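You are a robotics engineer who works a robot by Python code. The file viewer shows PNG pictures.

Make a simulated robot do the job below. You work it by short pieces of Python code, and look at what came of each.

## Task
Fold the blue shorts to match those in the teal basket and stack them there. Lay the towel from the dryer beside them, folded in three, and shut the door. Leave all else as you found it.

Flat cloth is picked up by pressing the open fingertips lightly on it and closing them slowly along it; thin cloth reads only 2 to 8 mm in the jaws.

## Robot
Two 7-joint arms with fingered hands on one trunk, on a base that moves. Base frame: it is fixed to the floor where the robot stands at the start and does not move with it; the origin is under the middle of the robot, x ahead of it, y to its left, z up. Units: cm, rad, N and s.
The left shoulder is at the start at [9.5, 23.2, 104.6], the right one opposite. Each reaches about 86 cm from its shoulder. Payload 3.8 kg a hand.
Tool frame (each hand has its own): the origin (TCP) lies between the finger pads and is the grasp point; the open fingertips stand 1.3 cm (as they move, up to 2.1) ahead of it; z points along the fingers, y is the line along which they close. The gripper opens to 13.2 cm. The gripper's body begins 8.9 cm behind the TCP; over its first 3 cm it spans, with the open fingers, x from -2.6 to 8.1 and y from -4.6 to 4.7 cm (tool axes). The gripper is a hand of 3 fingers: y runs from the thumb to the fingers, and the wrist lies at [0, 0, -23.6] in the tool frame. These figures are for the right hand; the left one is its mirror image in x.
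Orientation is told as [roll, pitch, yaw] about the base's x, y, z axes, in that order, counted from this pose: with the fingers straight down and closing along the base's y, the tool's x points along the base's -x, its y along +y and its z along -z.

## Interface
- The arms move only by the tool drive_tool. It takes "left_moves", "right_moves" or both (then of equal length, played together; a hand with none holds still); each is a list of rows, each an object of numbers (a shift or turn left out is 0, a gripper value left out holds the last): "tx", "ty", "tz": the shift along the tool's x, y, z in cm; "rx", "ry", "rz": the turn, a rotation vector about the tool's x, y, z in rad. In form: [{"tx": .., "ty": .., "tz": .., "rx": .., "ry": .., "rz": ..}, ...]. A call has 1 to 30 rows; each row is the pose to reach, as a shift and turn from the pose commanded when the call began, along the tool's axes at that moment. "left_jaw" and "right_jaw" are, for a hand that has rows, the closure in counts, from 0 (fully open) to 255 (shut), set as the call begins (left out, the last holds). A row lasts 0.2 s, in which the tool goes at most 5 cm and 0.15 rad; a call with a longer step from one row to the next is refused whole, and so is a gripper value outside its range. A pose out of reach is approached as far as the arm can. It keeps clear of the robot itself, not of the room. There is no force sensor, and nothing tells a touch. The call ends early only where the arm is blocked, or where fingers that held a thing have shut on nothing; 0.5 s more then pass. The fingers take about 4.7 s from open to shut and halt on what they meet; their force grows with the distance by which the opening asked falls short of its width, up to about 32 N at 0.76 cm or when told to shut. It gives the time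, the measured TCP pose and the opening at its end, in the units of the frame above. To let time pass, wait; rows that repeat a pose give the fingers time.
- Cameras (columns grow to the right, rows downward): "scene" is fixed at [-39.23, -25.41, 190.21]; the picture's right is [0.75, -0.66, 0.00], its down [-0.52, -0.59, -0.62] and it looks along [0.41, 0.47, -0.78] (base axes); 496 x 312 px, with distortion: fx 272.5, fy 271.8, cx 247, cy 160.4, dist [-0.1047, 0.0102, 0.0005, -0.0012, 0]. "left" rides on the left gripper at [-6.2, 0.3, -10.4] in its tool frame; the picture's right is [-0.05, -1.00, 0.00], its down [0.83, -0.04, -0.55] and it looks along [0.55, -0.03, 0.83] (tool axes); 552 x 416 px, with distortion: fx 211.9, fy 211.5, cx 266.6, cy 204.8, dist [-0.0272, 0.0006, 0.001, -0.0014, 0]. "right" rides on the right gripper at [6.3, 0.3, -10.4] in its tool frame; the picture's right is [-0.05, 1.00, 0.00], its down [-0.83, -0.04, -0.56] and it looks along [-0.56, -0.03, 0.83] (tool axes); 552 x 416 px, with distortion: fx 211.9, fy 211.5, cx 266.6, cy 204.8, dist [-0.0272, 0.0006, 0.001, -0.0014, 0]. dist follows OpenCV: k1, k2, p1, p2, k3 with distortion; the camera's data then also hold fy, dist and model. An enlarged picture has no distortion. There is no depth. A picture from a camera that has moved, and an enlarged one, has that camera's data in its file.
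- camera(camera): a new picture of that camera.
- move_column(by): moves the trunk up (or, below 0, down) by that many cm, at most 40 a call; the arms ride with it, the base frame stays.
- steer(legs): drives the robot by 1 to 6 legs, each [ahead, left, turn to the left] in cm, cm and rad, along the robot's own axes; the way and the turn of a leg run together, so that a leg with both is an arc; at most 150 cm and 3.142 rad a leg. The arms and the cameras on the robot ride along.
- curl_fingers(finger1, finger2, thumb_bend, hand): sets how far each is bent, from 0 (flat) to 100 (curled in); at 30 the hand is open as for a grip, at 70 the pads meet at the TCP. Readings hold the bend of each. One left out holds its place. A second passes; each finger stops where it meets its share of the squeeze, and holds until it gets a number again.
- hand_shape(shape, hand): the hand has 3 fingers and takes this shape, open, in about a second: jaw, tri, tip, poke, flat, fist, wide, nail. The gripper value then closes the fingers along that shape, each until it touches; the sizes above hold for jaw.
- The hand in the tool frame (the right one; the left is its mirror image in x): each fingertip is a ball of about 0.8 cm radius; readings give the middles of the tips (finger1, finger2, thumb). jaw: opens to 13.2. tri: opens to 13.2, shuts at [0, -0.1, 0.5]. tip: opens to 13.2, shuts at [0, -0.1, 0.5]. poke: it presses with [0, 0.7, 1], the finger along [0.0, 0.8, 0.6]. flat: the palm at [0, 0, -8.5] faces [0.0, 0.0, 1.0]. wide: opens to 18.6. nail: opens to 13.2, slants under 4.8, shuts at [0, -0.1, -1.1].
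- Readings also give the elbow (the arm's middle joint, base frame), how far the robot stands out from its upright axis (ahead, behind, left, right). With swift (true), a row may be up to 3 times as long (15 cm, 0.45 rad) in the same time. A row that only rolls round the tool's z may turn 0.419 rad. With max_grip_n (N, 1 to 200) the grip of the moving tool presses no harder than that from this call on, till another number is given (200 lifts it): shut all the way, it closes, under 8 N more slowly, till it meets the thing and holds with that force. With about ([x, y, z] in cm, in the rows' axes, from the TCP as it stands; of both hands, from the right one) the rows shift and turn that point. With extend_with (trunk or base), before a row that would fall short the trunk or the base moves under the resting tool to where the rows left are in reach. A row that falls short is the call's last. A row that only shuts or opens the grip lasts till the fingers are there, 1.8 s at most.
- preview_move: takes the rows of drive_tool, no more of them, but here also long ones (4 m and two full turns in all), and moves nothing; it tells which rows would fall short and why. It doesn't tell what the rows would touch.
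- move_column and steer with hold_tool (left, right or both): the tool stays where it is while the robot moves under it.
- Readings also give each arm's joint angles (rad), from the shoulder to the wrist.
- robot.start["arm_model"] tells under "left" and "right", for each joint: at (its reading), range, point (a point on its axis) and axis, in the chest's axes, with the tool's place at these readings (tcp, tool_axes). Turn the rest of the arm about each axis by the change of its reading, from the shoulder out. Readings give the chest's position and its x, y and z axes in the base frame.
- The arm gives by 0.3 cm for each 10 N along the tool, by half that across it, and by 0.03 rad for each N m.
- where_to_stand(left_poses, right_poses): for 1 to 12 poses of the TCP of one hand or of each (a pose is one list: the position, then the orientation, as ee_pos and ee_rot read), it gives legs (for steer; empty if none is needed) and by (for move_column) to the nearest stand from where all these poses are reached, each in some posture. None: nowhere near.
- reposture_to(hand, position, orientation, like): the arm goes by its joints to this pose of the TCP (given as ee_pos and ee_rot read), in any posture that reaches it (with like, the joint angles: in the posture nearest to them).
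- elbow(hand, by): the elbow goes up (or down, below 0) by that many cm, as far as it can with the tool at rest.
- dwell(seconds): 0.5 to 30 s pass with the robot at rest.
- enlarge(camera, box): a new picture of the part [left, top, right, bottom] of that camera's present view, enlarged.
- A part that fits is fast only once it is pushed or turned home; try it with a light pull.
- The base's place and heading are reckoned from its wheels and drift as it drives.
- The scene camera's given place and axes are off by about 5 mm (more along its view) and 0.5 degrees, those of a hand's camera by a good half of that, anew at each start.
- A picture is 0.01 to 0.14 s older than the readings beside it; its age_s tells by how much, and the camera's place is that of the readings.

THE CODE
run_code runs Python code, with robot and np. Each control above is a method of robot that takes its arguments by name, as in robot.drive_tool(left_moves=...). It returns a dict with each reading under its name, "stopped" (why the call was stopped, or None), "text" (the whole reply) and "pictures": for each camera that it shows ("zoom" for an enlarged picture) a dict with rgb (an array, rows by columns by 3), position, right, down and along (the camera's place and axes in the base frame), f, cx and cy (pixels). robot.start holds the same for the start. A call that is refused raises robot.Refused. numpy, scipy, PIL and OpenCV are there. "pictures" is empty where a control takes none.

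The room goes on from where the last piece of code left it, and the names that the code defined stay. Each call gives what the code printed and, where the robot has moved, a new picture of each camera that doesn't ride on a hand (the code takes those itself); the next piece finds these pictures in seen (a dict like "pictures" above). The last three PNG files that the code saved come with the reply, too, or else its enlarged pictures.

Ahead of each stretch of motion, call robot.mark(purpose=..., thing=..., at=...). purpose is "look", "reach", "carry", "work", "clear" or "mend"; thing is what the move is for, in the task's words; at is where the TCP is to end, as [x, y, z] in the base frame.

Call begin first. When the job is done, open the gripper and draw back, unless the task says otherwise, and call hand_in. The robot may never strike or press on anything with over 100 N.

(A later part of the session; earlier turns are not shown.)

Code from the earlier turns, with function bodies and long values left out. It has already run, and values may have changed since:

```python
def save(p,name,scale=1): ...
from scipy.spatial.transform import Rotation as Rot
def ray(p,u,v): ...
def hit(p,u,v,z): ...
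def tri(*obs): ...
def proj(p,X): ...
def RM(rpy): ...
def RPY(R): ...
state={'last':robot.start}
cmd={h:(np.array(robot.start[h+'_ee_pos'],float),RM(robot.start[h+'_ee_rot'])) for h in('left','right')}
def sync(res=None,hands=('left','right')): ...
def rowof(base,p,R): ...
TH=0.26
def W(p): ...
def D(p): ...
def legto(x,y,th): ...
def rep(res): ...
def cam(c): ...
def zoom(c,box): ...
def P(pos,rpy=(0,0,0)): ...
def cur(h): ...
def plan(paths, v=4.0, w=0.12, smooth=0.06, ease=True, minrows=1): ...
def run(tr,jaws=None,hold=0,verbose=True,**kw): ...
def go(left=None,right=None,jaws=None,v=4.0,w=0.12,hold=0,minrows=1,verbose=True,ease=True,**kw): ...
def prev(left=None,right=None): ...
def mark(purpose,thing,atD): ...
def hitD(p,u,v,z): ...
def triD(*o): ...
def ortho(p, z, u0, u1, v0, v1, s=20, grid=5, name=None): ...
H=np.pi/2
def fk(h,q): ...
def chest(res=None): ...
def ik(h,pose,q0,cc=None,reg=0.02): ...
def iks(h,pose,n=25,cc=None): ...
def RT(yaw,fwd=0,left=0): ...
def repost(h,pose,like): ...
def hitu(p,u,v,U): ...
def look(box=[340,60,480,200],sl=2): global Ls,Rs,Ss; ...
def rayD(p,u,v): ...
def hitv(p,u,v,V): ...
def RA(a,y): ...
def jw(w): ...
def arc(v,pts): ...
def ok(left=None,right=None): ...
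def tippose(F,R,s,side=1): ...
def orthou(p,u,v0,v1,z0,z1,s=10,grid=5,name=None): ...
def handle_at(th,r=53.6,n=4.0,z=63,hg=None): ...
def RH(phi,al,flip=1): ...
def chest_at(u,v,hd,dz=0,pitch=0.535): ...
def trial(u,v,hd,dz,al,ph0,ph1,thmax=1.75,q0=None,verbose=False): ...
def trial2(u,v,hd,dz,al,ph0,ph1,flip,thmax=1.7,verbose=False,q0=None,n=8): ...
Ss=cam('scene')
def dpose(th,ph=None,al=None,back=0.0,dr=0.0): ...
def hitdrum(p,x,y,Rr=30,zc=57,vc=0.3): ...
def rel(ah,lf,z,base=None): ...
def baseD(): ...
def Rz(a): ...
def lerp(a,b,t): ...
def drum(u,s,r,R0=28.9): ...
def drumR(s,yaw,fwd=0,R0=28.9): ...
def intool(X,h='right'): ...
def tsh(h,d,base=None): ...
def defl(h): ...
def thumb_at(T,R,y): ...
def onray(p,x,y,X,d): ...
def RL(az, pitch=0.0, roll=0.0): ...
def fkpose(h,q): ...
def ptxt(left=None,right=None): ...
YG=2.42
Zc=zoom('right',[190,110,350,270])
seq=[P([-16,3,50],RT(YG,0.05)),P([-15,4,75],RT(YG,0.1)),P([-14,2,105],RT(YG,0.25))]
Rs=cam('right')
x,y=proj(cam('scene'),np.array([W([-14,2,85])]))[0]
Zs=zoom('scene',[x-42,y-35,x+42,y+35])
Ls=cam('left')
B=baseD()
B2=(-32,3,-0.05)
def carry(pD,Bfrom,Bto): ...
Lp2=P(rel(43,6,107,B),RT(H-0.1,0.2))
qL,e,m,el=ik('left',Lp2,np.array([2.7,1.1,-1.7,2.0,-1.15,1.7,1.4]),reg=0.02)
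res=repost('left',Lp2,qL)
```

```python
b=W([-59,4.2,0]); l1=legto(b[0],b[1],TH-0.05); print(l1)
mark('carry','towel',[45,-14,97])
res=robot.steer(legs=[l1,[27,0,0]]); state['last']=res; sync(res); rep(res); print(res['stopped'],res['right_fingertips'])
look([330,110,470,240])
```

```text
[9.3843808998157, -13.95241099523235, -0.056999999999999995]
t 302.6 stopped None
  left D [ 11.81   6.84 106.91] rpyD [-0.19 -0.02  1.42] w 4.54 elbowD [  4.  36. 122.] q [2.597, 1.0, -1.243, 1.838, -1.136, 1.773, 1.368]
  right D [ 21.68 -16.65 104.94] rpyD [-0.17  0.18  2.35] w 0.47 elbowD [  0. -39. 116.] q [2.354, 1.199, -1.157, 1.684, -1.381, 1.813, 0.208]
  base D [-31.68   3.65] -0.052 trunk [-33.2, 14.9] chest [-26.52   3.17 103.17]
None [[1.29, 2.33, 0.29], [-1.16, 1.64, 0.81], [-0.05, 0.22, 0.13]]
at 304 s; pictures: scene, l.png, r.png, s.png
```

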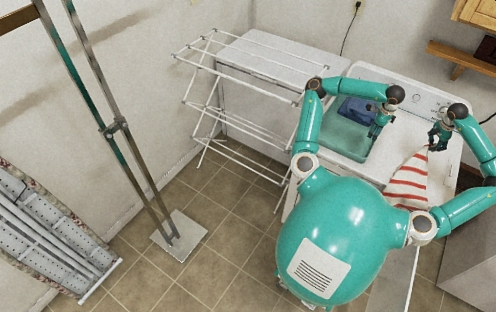

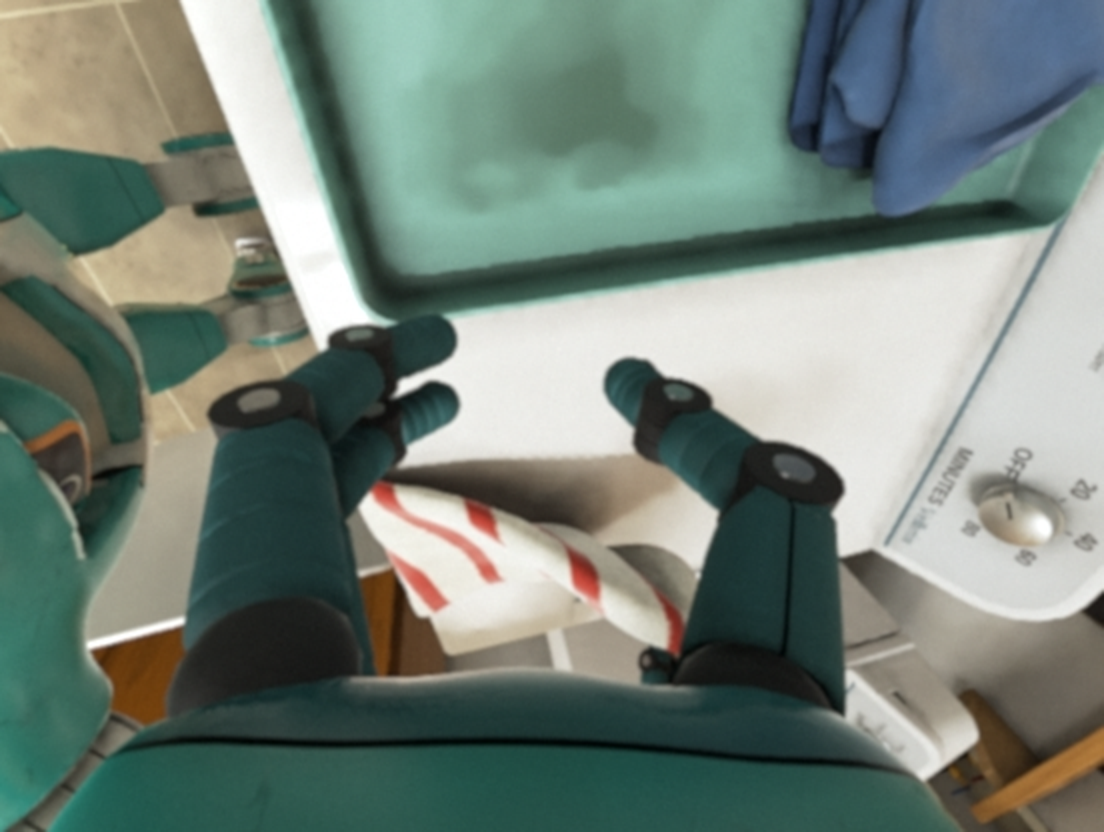

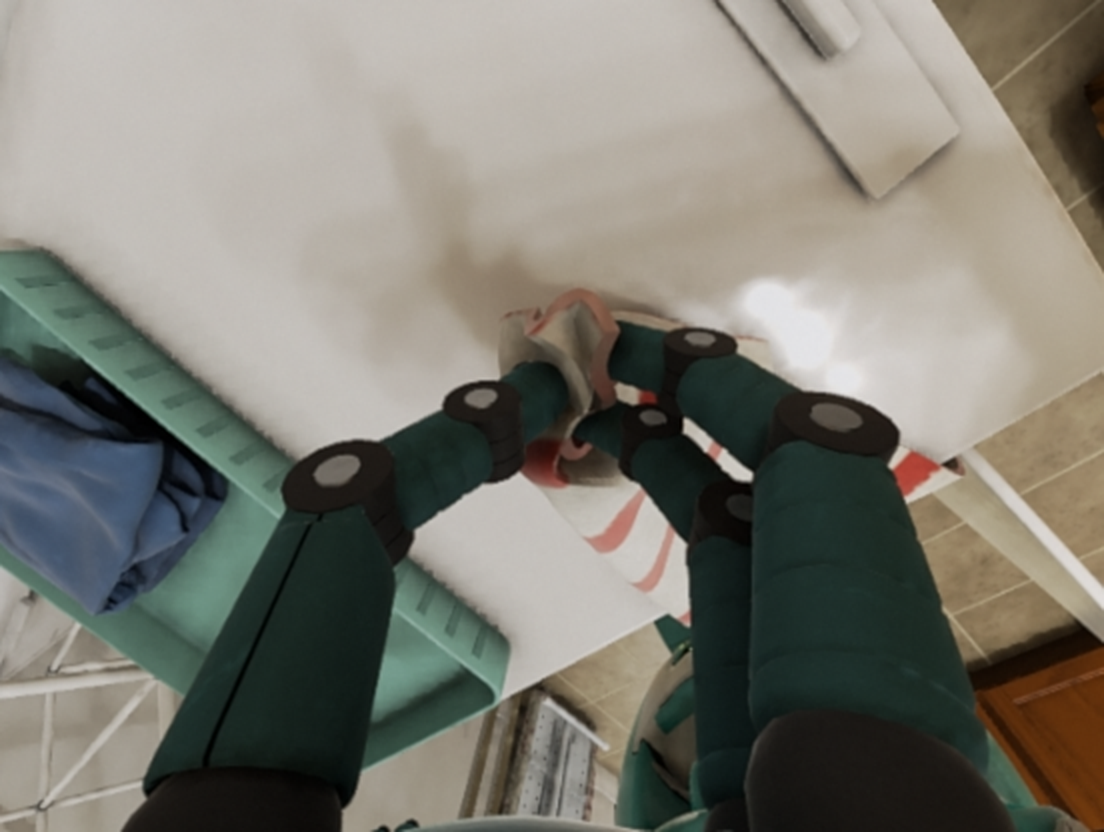

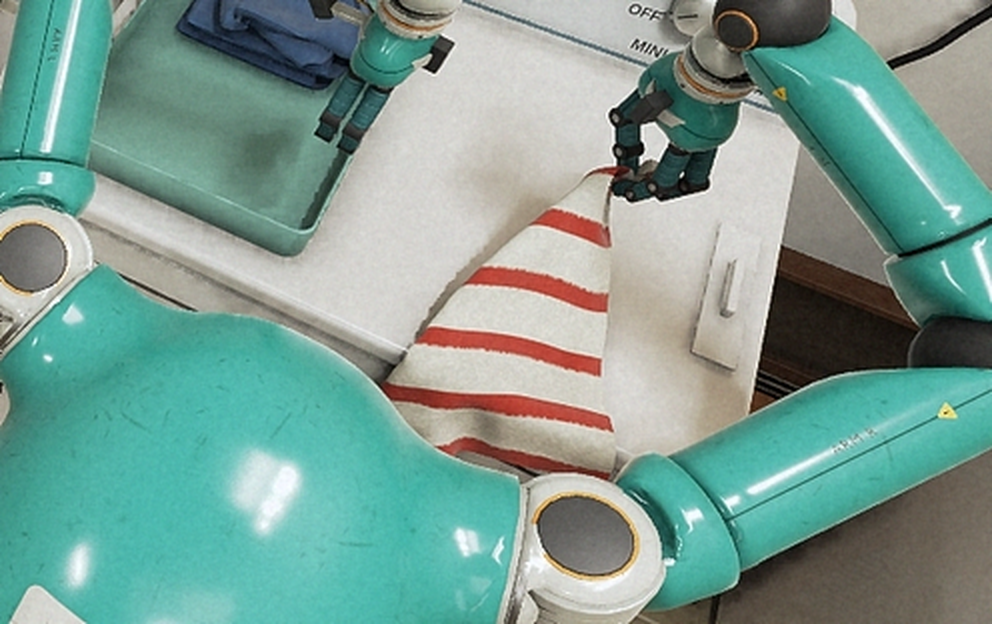

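```python
seq=[P([32,-14.5,101.5],RT(2.3,0.35)),P([43,-12.5,99],RT(2.2,0.5))]
if ok(right=seq): go(right=seq,v=2.6)
print(state['last']['right_fingertips'])
look([355,110,475,215])
ortho(Ss,92.4,-3,52,-36,10,s=16,name='o1.png');
```

```text
t 309.4 stopped None
  left D [ 11.54   6.82 107.03] rpyD [-0.2  -0.02  1.42] w 4.54 elbowD [  4.  36. 122.] q [2.597, 1.0, -1.243, 1.838, -1.136, 1.773, 1.37]
  right D [ 42.74 -12.53  99.18] rpyD [-0.42  0.29  2.14] w 0.36 elbowD [  7. -28. 112.] q [2.255, 0.791, -1.25, 0.99, -1.759, 1.426, 0.024]
  base D [-31.69   3.64] -0.052 trunk [-33.2, 14.9] chest [-26.76   3.18 103.15]
   right off cmd by [-0.26 -0.03  0.18]
[[1.12, 2.26, 0.27], [-1.28, 1.6, 0.78], [-0.03, 0.25, 0.2]]
at 310 s; pictures: scene, r.png, s.png, o1.png
```

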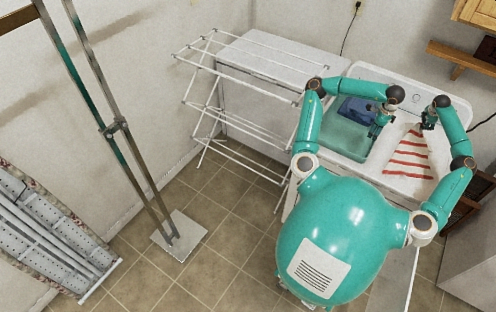

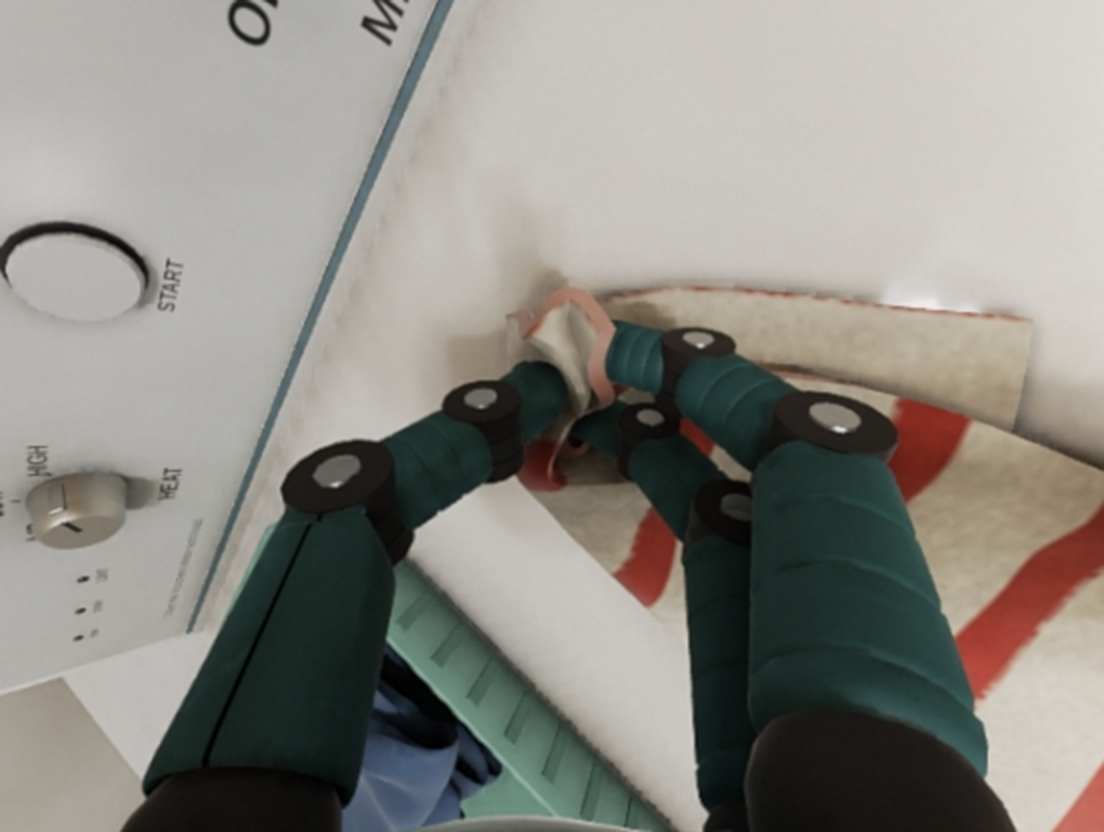

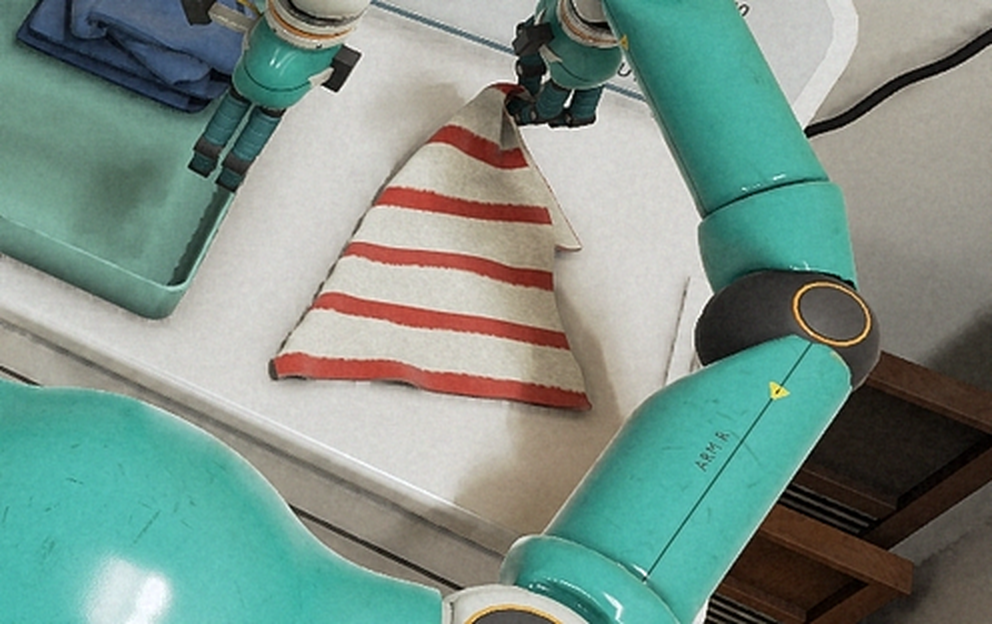

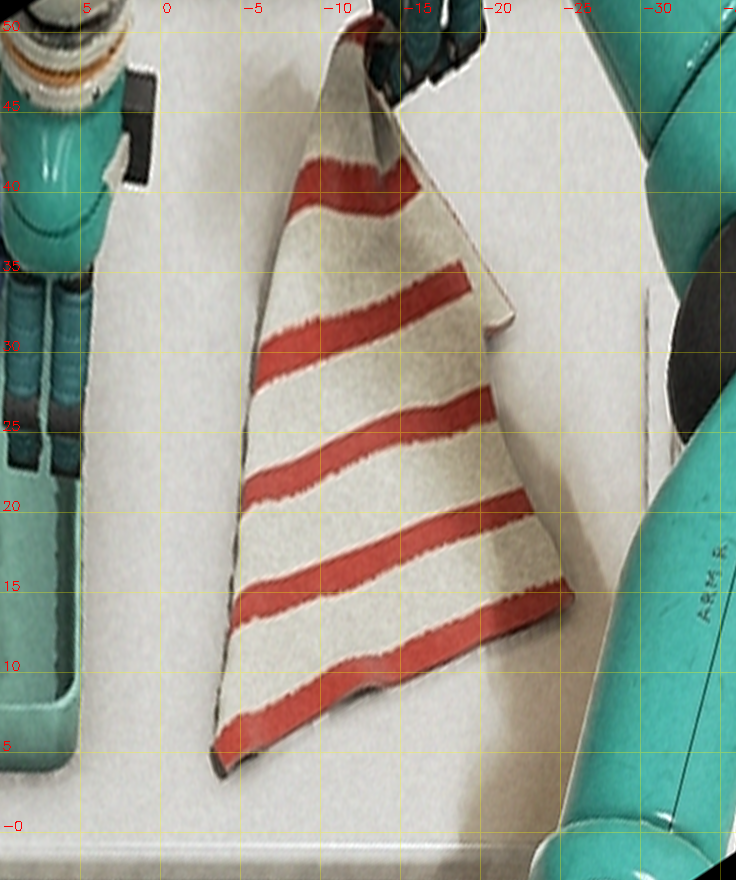

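```python
seq=[P([47,-13.2,98],RT(2.2,0.58)),P([47.3,-13.2,95.3],RT(2.2,0.58))]
up=[P([47,-13.5,96],RT(2.2,0.58)),P([43,-15,103],RT(2.15,0.5))]
if ok(right=seq+up):
    go(right=seq,v=2.0,verbose=False)
    mark('clear','towel',[43,-15,103])
    run({'right':[cmd['right']]*5+plan({'right':up},v=2.0)['right']},jaws={'right':jw(5.0)})
look([355,110,475,215])
ortho(Ss,92.4,-3,52,-36,10,s=16,name='o1.png');
```

```text
right off cmd by [-0.24  0.07  0.19]
t 314.7 stopped None
  left D [ 11.56   6.86 107.01] rpyD [-0.2  -0.02  1.42] w 4.54 elbowD [  4.  36. 122.] q [2.597, 1.0, -1.243, 1.838, -1.136, 1.773, 1.37]
  right D [ 42.74 -14.98 103.22] rpyD [-0.43  0.27  2.09] w 5.08 elbowD [  7. -28. 114.] q [2.311, 0.808, -1.227, 0.911, -1.738, 1.48, -0.014]
  base D [-31.69   3.65] -0.052 trunk [-33.2, 14.9] chest [-26.76   3.2  103.15]
   right off cmd by [-0.26  0.02  0.22]
at 315 s; pictures: scene, r.png, s.png, o1.png
```

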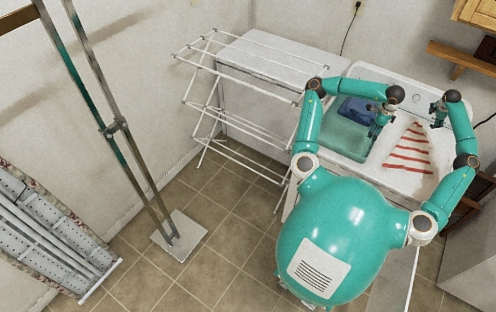

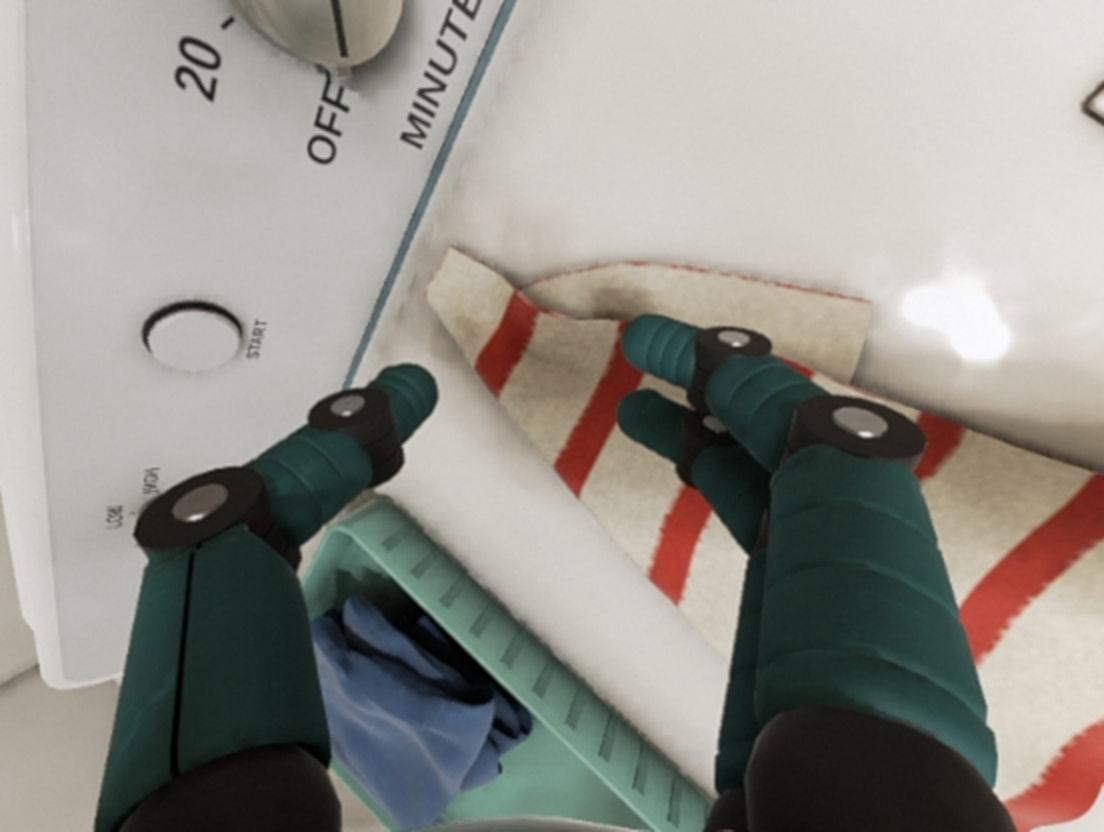

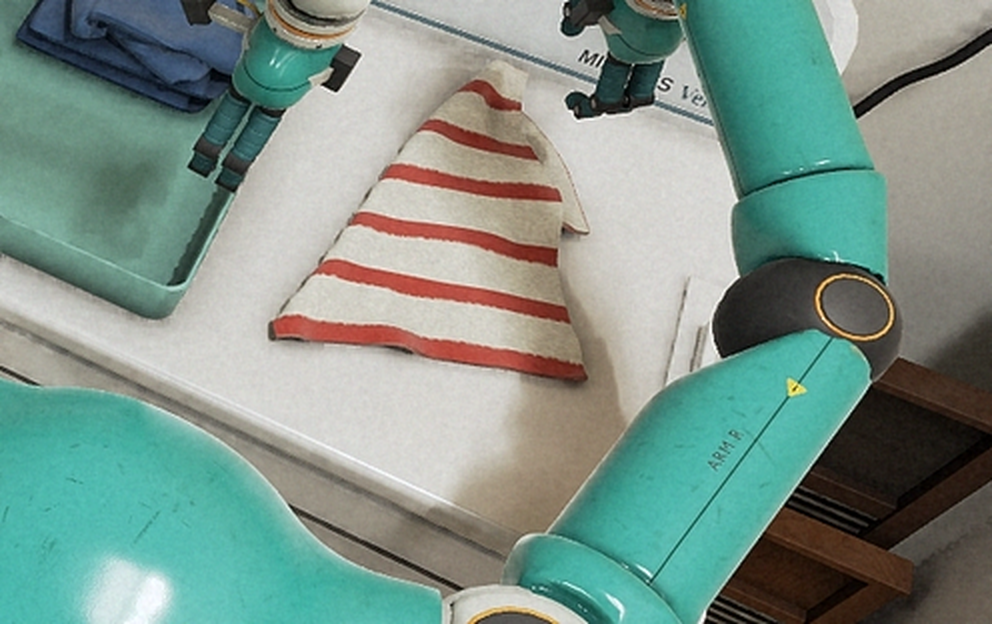

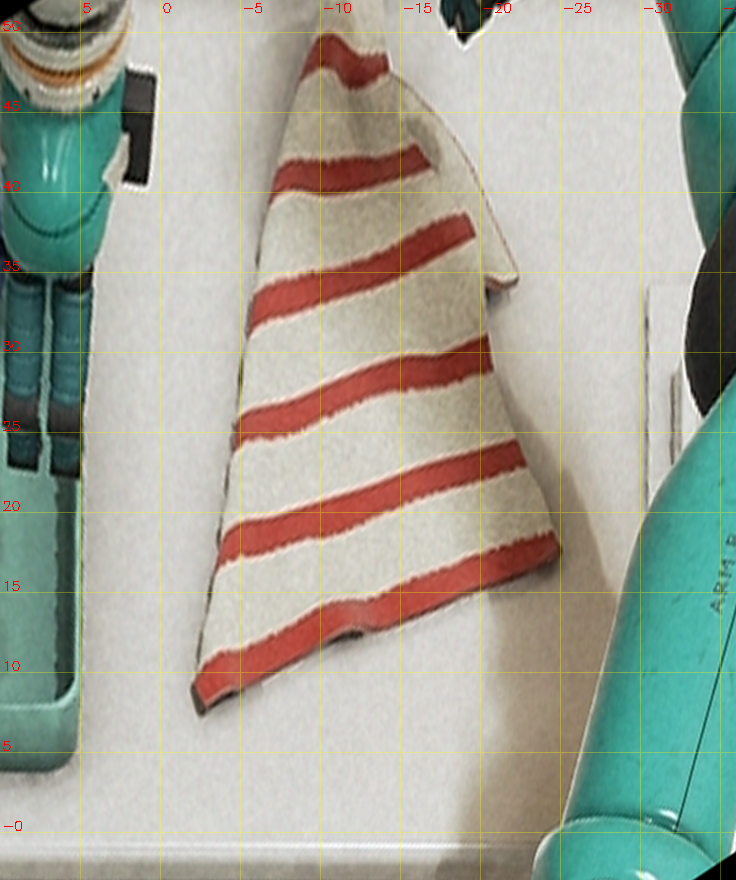

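```python
Sz=zoom('scene',[378,148,410,176]); save(Sz,'z1.png',2)
Lf=cam('left'); pt=proj(Lf,np.array([W([8,-3,92.5]),W([17,-25,92.5])])); print(pt)
Lz=zoom('left',[pt[0][0]-50,pt[0][1]-35,pt[0][0]+70,pt[0][1]+60]); save(Lz,'z2.png',2)
```

```text
[[228.42 207.48]
 [295.34 287.62]]
at 315 s; pictures: z1.png, z2.png
```

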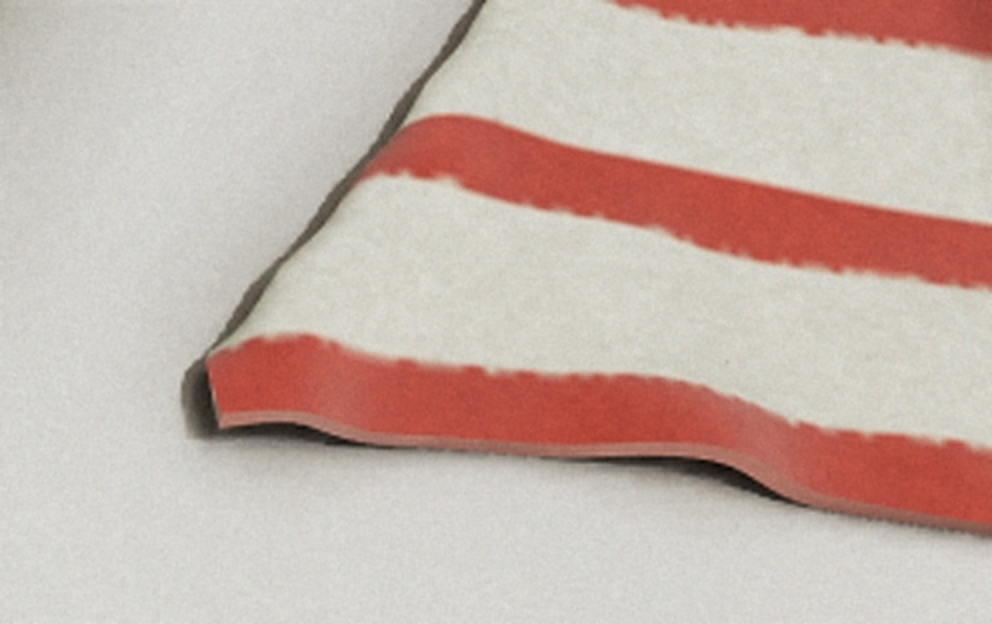

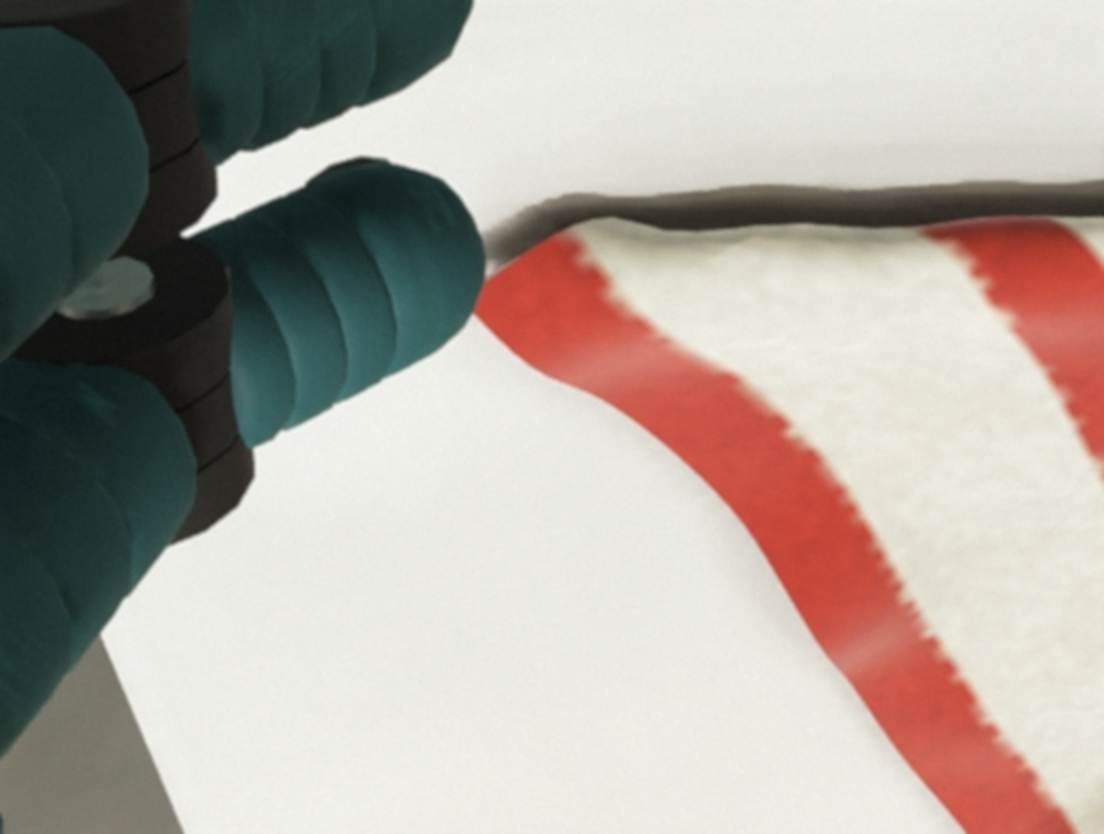

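```python
YT=H+0.42
Lh=P([9.5,-4.6,98.5],RT(YT)); Rh=P([18.2,-22.1,98.5],RT(YT))
Lw=[P([10.5,0,104],RT(H+0.2,0.1)),Lh]; Rw=[P([27,-20,103],RT(YT+0.05,0.2)),Rh]
if ok(left=Lw,right=Rw):
    mark('reach','towel',[14,-13,93.3])
    go(left=Lw,right=Rw,jaws={'left':jw(3.4),'right':jw(5.2)},v=3.5)
look([365,125,455,205])
ortho(Ls,92.5,0,20,-18,4,s=40,grid=2,name='o1.png'); ortho(Rs,92.3,8,28,-30,-8,s=40,grid=2,name='o2.png');save(Ls,'l.png',2)
```

```text
t 316.9 stopped None
  left D [ 9.31 -4.65 98.63] rpyD [-0.01  0.    1.99] w 3.47 elbowD [  8.  25. 120.] q [2.552, 0.66, -1.384, 1.644, -1.087, 1.604, 2.023]
  right D [ 17.91 -22.05  98.62] rpyD [-0.01  0.    1.99] w 5.11 elbowD [ -2. -43. 113.] q [2.203, 1.325, -1.171, 1.723, -1.255, 1.841, 0.487]
  base D [-31.69   3.65] -0.052 trunk [-33.2, 14.9] chest [-26.76   3.2  103.13]
   right off cmd by [-0.29  0.05  0.12]
at 317 s; pictures: scene, o1.png, o2.png, l.png
```

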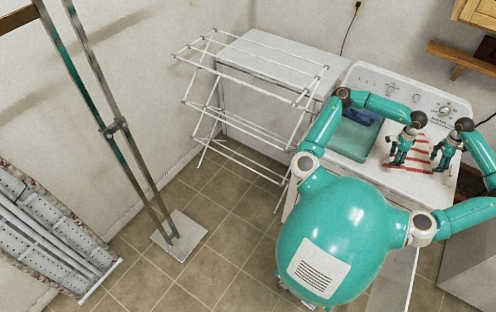

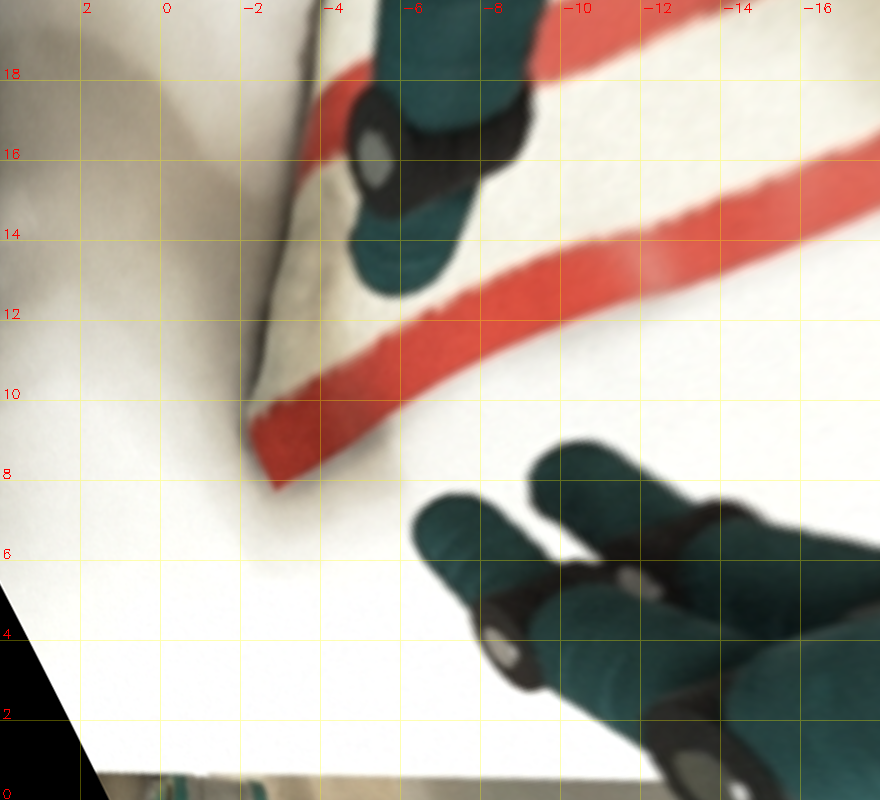

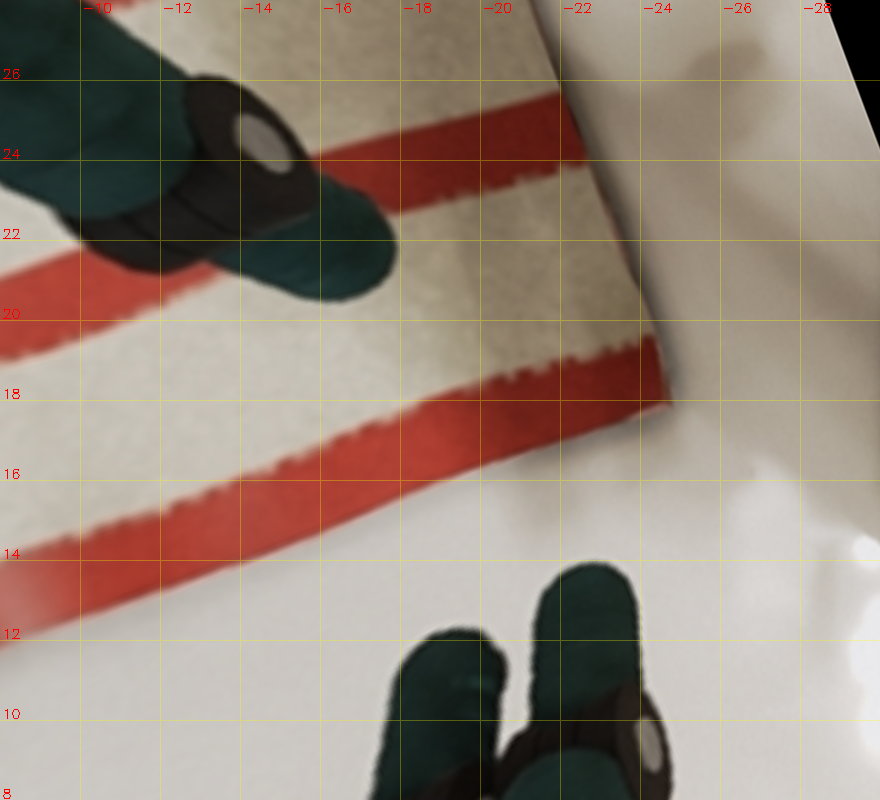

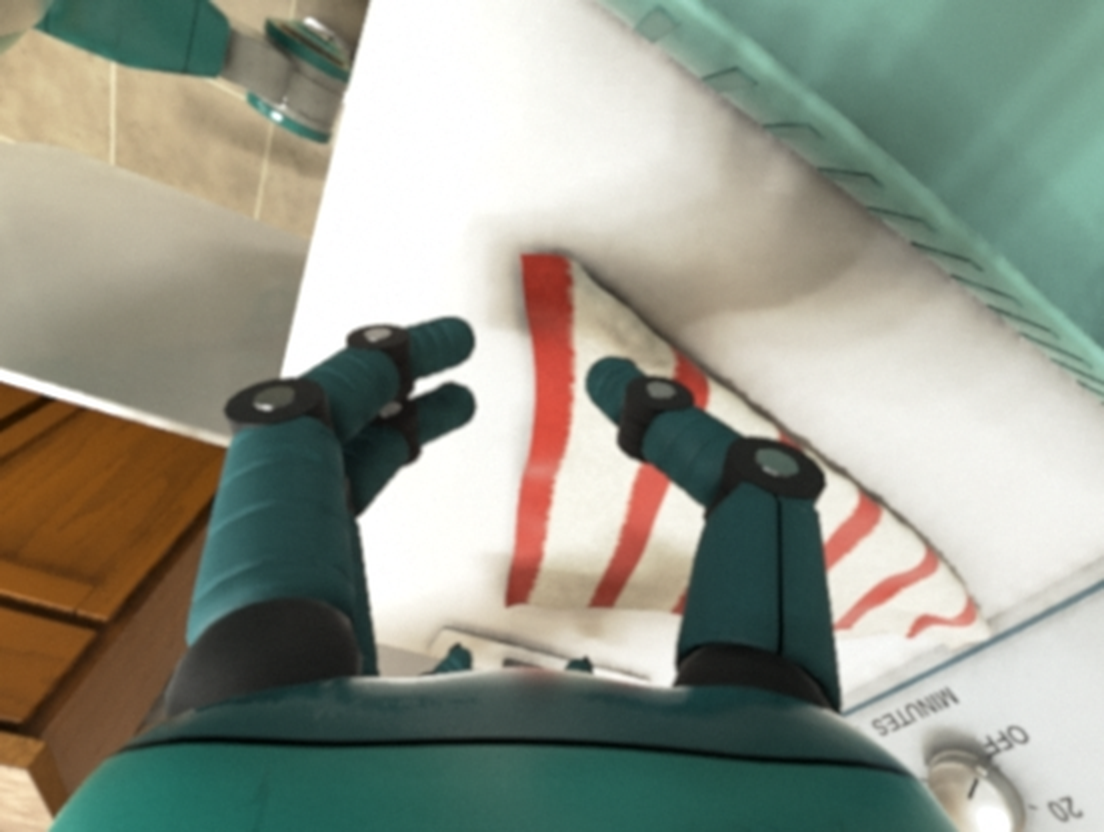

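```python
def Rx(a): return Rot.from_rotvec([a,0,0]).as_matrix()
RLg=RT(H+0.3)@Rx(0.11); RRg=RT(H+0.32)@Rx(0.06)
GL=np.array([9.55,-5.5])+1.15*np.array([0.955,0.296])+[0.15,0]; GR=np.array([19.35,-21.9])+[0.2,0]
go(left=[P([*GL,95],RLg),P([*GL,93.25],RLg)],right=[P([*GR,95],RRg),P([*GR,93.15],RRg)],v=1.3)
for h in('left','right'): print(h,defl(h),state['last'][h+'_fingertips'])
Ls=zoom('left',[190,110,350,270]); Rs=zoom('right',[190,110,350,270]); save(Ls,'l.png',1.5); save(Rs,'r.png',1.5)
```

```text
t 318.4 stopped None
  left D [10.58 -5.13 93.39] rpyD [-0.11 -0.    1.87] w 3.47 elbowD [  8.  24. 118.] q [2.513, 0.614, -1.463, 1.717, -1.237, 1.522, 1.969]
  right D [ 19.34 -21.88  93.27] rpyD [-0.06  0.    1.89] w 5.11 elbowD [ -2. -44. 111.] q [2.096, 1.346, -1.192, 1.801, -1.349, 1.686, 0.597]
  base D [-31.69   3.64] -0.052 trunk [-33.2, 14.9] chest [-26.77   3.19 103.18]
   left off cmd by [-0.22  0.03  0.14]
left [-0.09  0.19 -0.16] [[-1.16, 2.57, 0.47], [1.2, 2.44, 0.46], [0.01, -2.6, 0.42]]
right [-0.09  0.19 -0.13] [[1.22, 3.28, 0.57], [-1.23, 3.45, 0.46], [-0.02, -3.42, 0.43]]
at 318 s; pictures: scene, l.png, r.png
```

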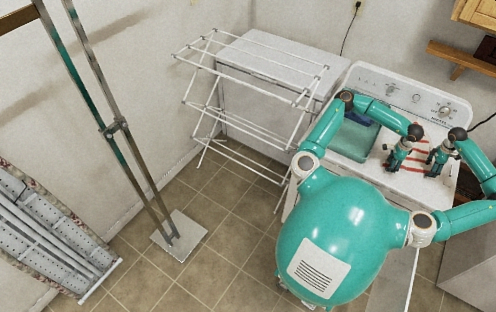

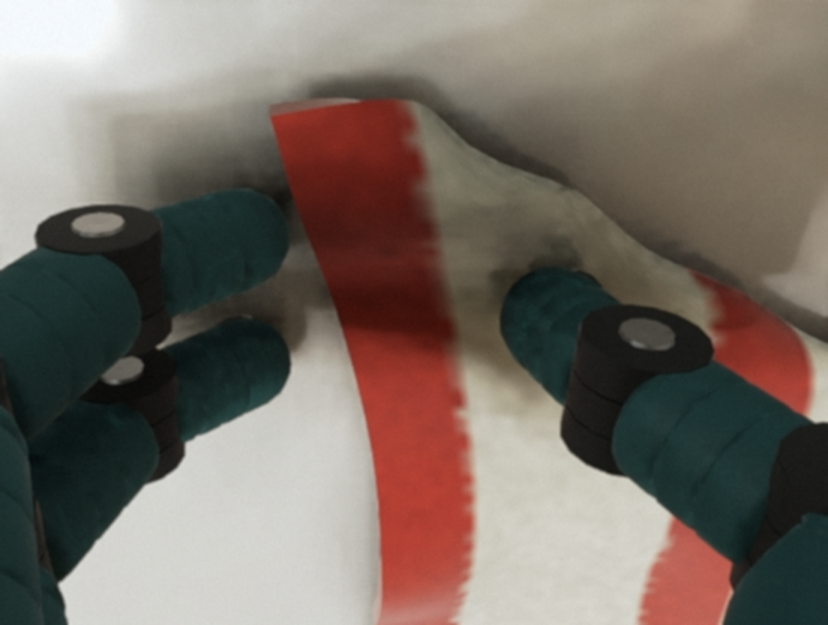

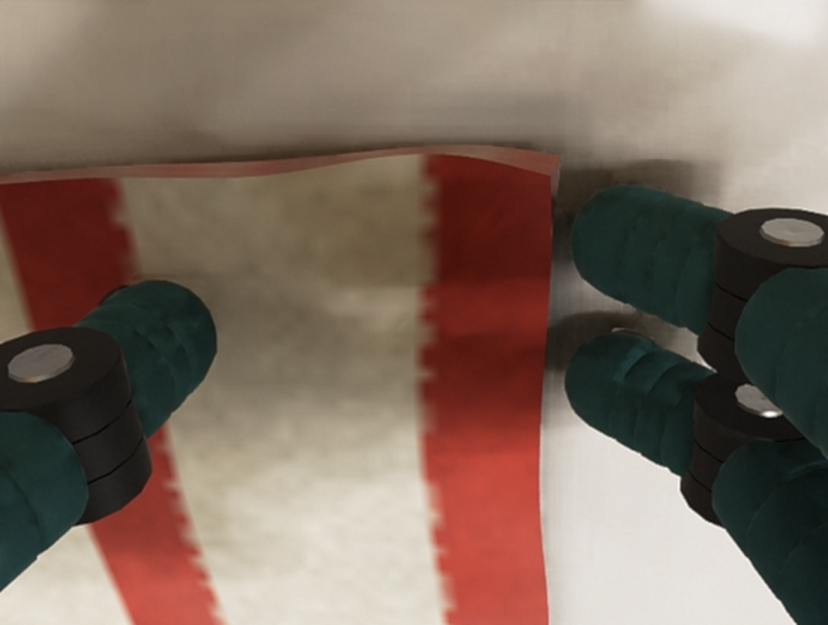

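```python
go(left=tsh('left',[0,0,0.25]),right=tsh('right',[0,0,0.3]),verbose=False,minrows=1)
for h in('left','right'): print(h,defl(h))
TL=cmd['left'][0]+cmd['left'][1]@np.array([0,-2.55,0.42]); TR=cmd['right'][0]+cmd['right'][1]@np.array([0,-3.38,0.42])
RL_,RR_=cmd['left'][1],cmd['right'][1]
n=14
yl=[max(0.9,2.55-0.28*(i+1)) for i in range(n)]; yr=[max(0.9,3.38-0.28*(i+1)) for i in range(n)]
def lvl(T,R,y,y0,k):  # keep the fingers near the top while they come in
    p,R=thumb_at(T,R,y); return (p-np.array([0,0,k*(y0-y)]),R)
run({'left':[lvl(TL,RL_,y,2.55,0.05) for y in yl],'right':[lvl(TR,RR_,y,3.38,0.02) for y in yr]},jaws={'left':255,'right':255})
for h in('left','right'): print(h,defl(h),state['last'][h+'_fingertips'])
Ls=zoom('left',[190,110,350,270]); Rs=zoom('right',[190,110,350,270]); save(Ls,'l.png',1.5); save(Rs,'r.png',1.5)
```

```text
left off cmd by [-0.26 -0.04  0.23]
   right off cmd by [-0.27  0.01  0.33]
left [-0.04  0.24 -0.26]
right [-0.1   0.24 -0.34]
t 322.4 stopped None
  left D [12.19 -4.66 93.32] rpyD [-0.11  0.    1.87] w 0.0 elbowD [  8.  24. 118.] q [2.499, 0.627, -1.47, 1.684, -1.25, 1.529, 1.922]
  right D [ 21.7  -21.07  93.25] rpyD [-0.07  0.    1.89] w 0.0 elbowD [ -0. -42. 111.] q [2.103, 1.276, -1.199, 1.702, -1.375, 1.693, 0.562]
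  base D [-31.69   3.65] -0.052 trunk [-33.2, 14.9] chest [-26.79   3.2  103.18]
   left off cmd by [-0.2   0.01  0.22]
   right off cmd by [-0.21  0.05  0.3 ]
left [-0.06  0.16 -0.24] [[-1.23, 0.64, 0.66], [1.22, 0.49, 0.51], [-0.06, -0.79, 0.41]]
right [-0.11  0.17 -0.31] [[1.19, 0.6, 0.53], [-1.23, 0.58, 0.63], [0.07, -1.19, 0.46]]
at 323 s; pictures: scene, l.png, r.png
```

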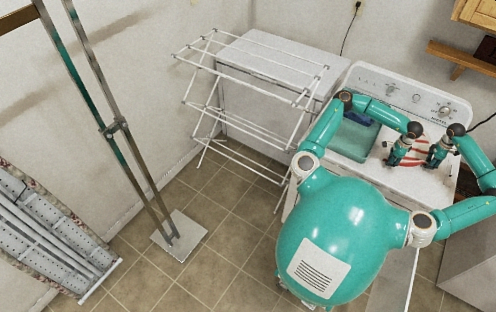

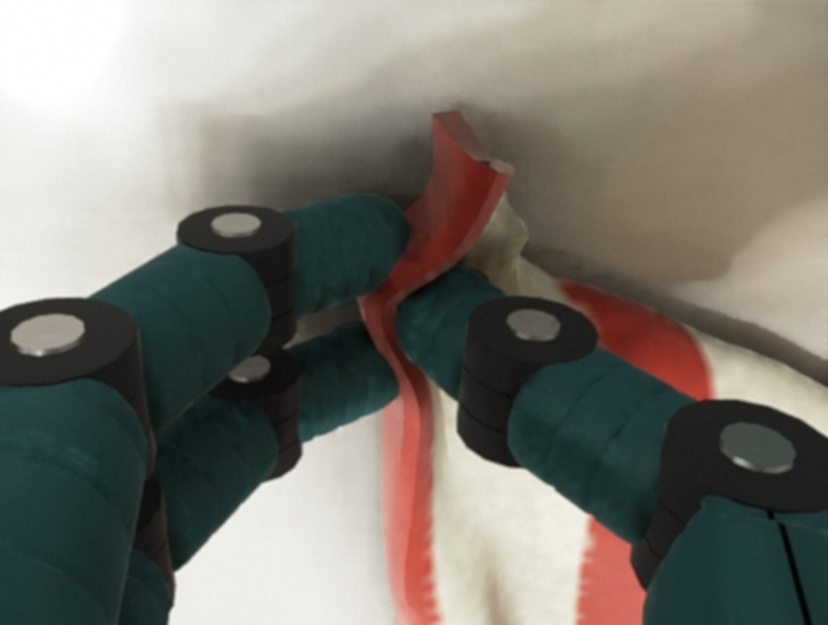

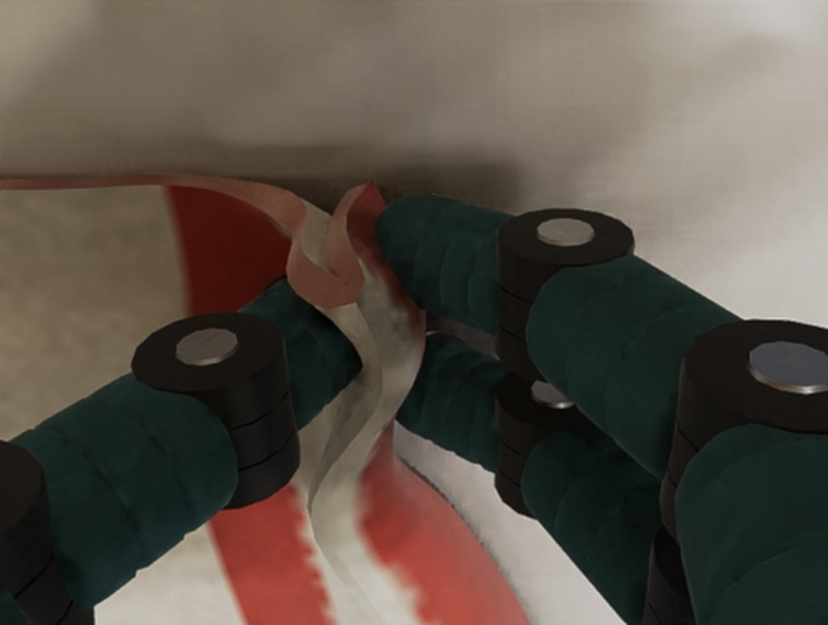

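```python
HW=9.4
def pair(u,v,z,tilt,yaw=0.0,hw=None,du=0.0,dz=0.0,spread=0.0):
    hw=hw or HW; c=np.array([u,v,z],float); e=np.array([-np.sin(yaw),np.cos(yaw),0])
    f=np.array([np.cos(yaw),np.sin(yaw),0])
    Lp=P(c+hw*e+du*f+[0,0,dz],Rz(yaw)@RT(H,tilt,-spread)); Rp=P(c-hw*e,Rz(yaw)@RT(H,tilt,spread))
    return Lp,Rp
B=baseD(); cc=chest_at(*B,13,0.40); cc=(cc[0]-Rz(TH+B[2])@[3,0,0],cc[1])
ql=np.array(state['last']['left_joint angles']); qr=np.array(state['last']['right_joint angles'])
for a in [(20,-11,120,0.5,0.2),(20,-8,134,0.9,0),(22,19,134,0.9,0),(22,19,126,0.7,0),(12,19,116,0.5,0),(22,19,104,0.3,0),(15,19,96,0.6,0)]:
    Lp,Rp=pair(*a); ql,el_,ml,ell=ik('left',Lp,ql,cc,reg=0.06); qr,er,mr,elr=ik('right',Rp,qr,cc,reg=0.06)
    print(a,'L',ql.round(1),round(el_,1),round(ml,2),ell.round(0),'R',qr.round(1),round(er,1),round(mr,2),elr.round(0))
```

```text
(20, -11, 120, 0.5, 0.2) L [ 2.6  0.7 -1.5  1.5 -1.4  1.7  1.6] 0.0 0.35 [  2.  25. 138.] R [ 2.3  1.4 -1.2  1.8 -1.4  1.5  0.7] 0.0 0.51 [ -8. -43. 130.]
(20, -8, 134, 0.9, 0) L [ 2.7  0.8 -1.3  1.6 -1.7  1.7  1.4] 0.0 0.3 [ -1.  30. 140.] R [ 2.4  1.3 -1.1  1.9 -1.7  1.6  1. ] 0.0 0.39 [ -9. -42. 134.]
(22, 19, 134, 0.9, 0) L [ 2.4  1.5 -1.1  1.9 -1.7  1.6  0.9] 0.0 0.37 [ -8.  51. 132.] R [ 2.7  0.6 -1.3  1.4 -1.8  1.6  1.3] 0.0 0.31 [ -2. -18. 140.]
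(22, 19, 126, 0.7, 0) L [ 2.3  1.5 -1.1  1.9 -1.6  1.6  1. ] 0.0 0.4 [ -7.  51. 131.] R [ 2.6  0.6 -1.4  1.4 -1.6  1.6  1.3] 0.0 0.38 [ -1. -19. 137.]
(12, 19, 116, 0.5, 0) L [ 2.1  1.7 -1.   2.3 -1.4  1.6  1.2] 0.0 0.23 [-11.  54. 128.] R [ 2.5  0.6 -1.4  1.8 -1.5  1.6  1.6] 0.0 0.43 [  0. -20. 136.]
(22, 19, 104, 0.3, 0) L [ 2.   1.5 -1.4  1.9 -1.5  1.4  1. ] 0.0 0.57 [ -4.  51. 126.] R [ 2.3  0.5 -1.5  1.4 -1.5  1.4  1.3] 0.0 0.6 [  4. -18. 128.]
(15, 19, 96, 0.6, 0) L [ 1.2  1.6 -0.7  2.5 -2.1  1.4  1.4] 0.0 0.04 [-10.  56. 117.] R [ 2.2  0.5 -1.6  1.9 -2.   1.4  2. ] 0.0 0.61 [  5. -18. 126.]
at 323 s; pictures: none, as the robot has not moved
```

```python
w1=pair(18,-13,99,0.15,0.5); w2=pair(21,-12,110,0.45,0.25); w3=pair(22,-10,120,0.8,0.0)
if ok(left=[w1[0],w2[0],w3[0]],right=[w1[1],w2[1],w3[1]]):
    mark('work','towel',[22,-10,133])
    go(left=[w1[0],w2[0],w3[0]],right=[w1[1],w2[1],w3[1]],v=2.2,w=0.09)
for h in('left','right'): print(h,state['last'][h+'_fingertips'])
look([350,95,475,205])
```

```text
t 326.1 stopped None
  left D [ 21.72  -0.58 120.15] rpyD [-0.81 -0.    1.57] w 0.0 elbowD [  2.  28. 128.] q [2.848, 0.771, -1.379, 1.534, -1.616, 1.705, 1.381]
  right D [ 21.72 -19.4  120.19] rpyD [-0.8  -0.    1.57] w 0.0 elbowD [ -5. -42. 120.] q [2.539, 1.356, -1.038, 1.826, -1.627, 1.733, 0.979]
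  base D [-31.69   3.64] -0.052 trunk [-33.2, 14.9] chest [-26.74   3.17 103.11]
   left off cmd by [-0.28  0.02  0.15]
   right off cmd by [-0.28  0.    0.19]
left [[-1.18, 0.59, 0.5], [1.22, 0.49, 0.51], [-0.06, -0.79, 0.41]]
right [[1.2, 0.43, 0.46], [-1.16, 0.58, 0.67], [-0.03, -1.02, 0.42]]
at 327 s; pictures: scene, l.png, r.png, s.png
```

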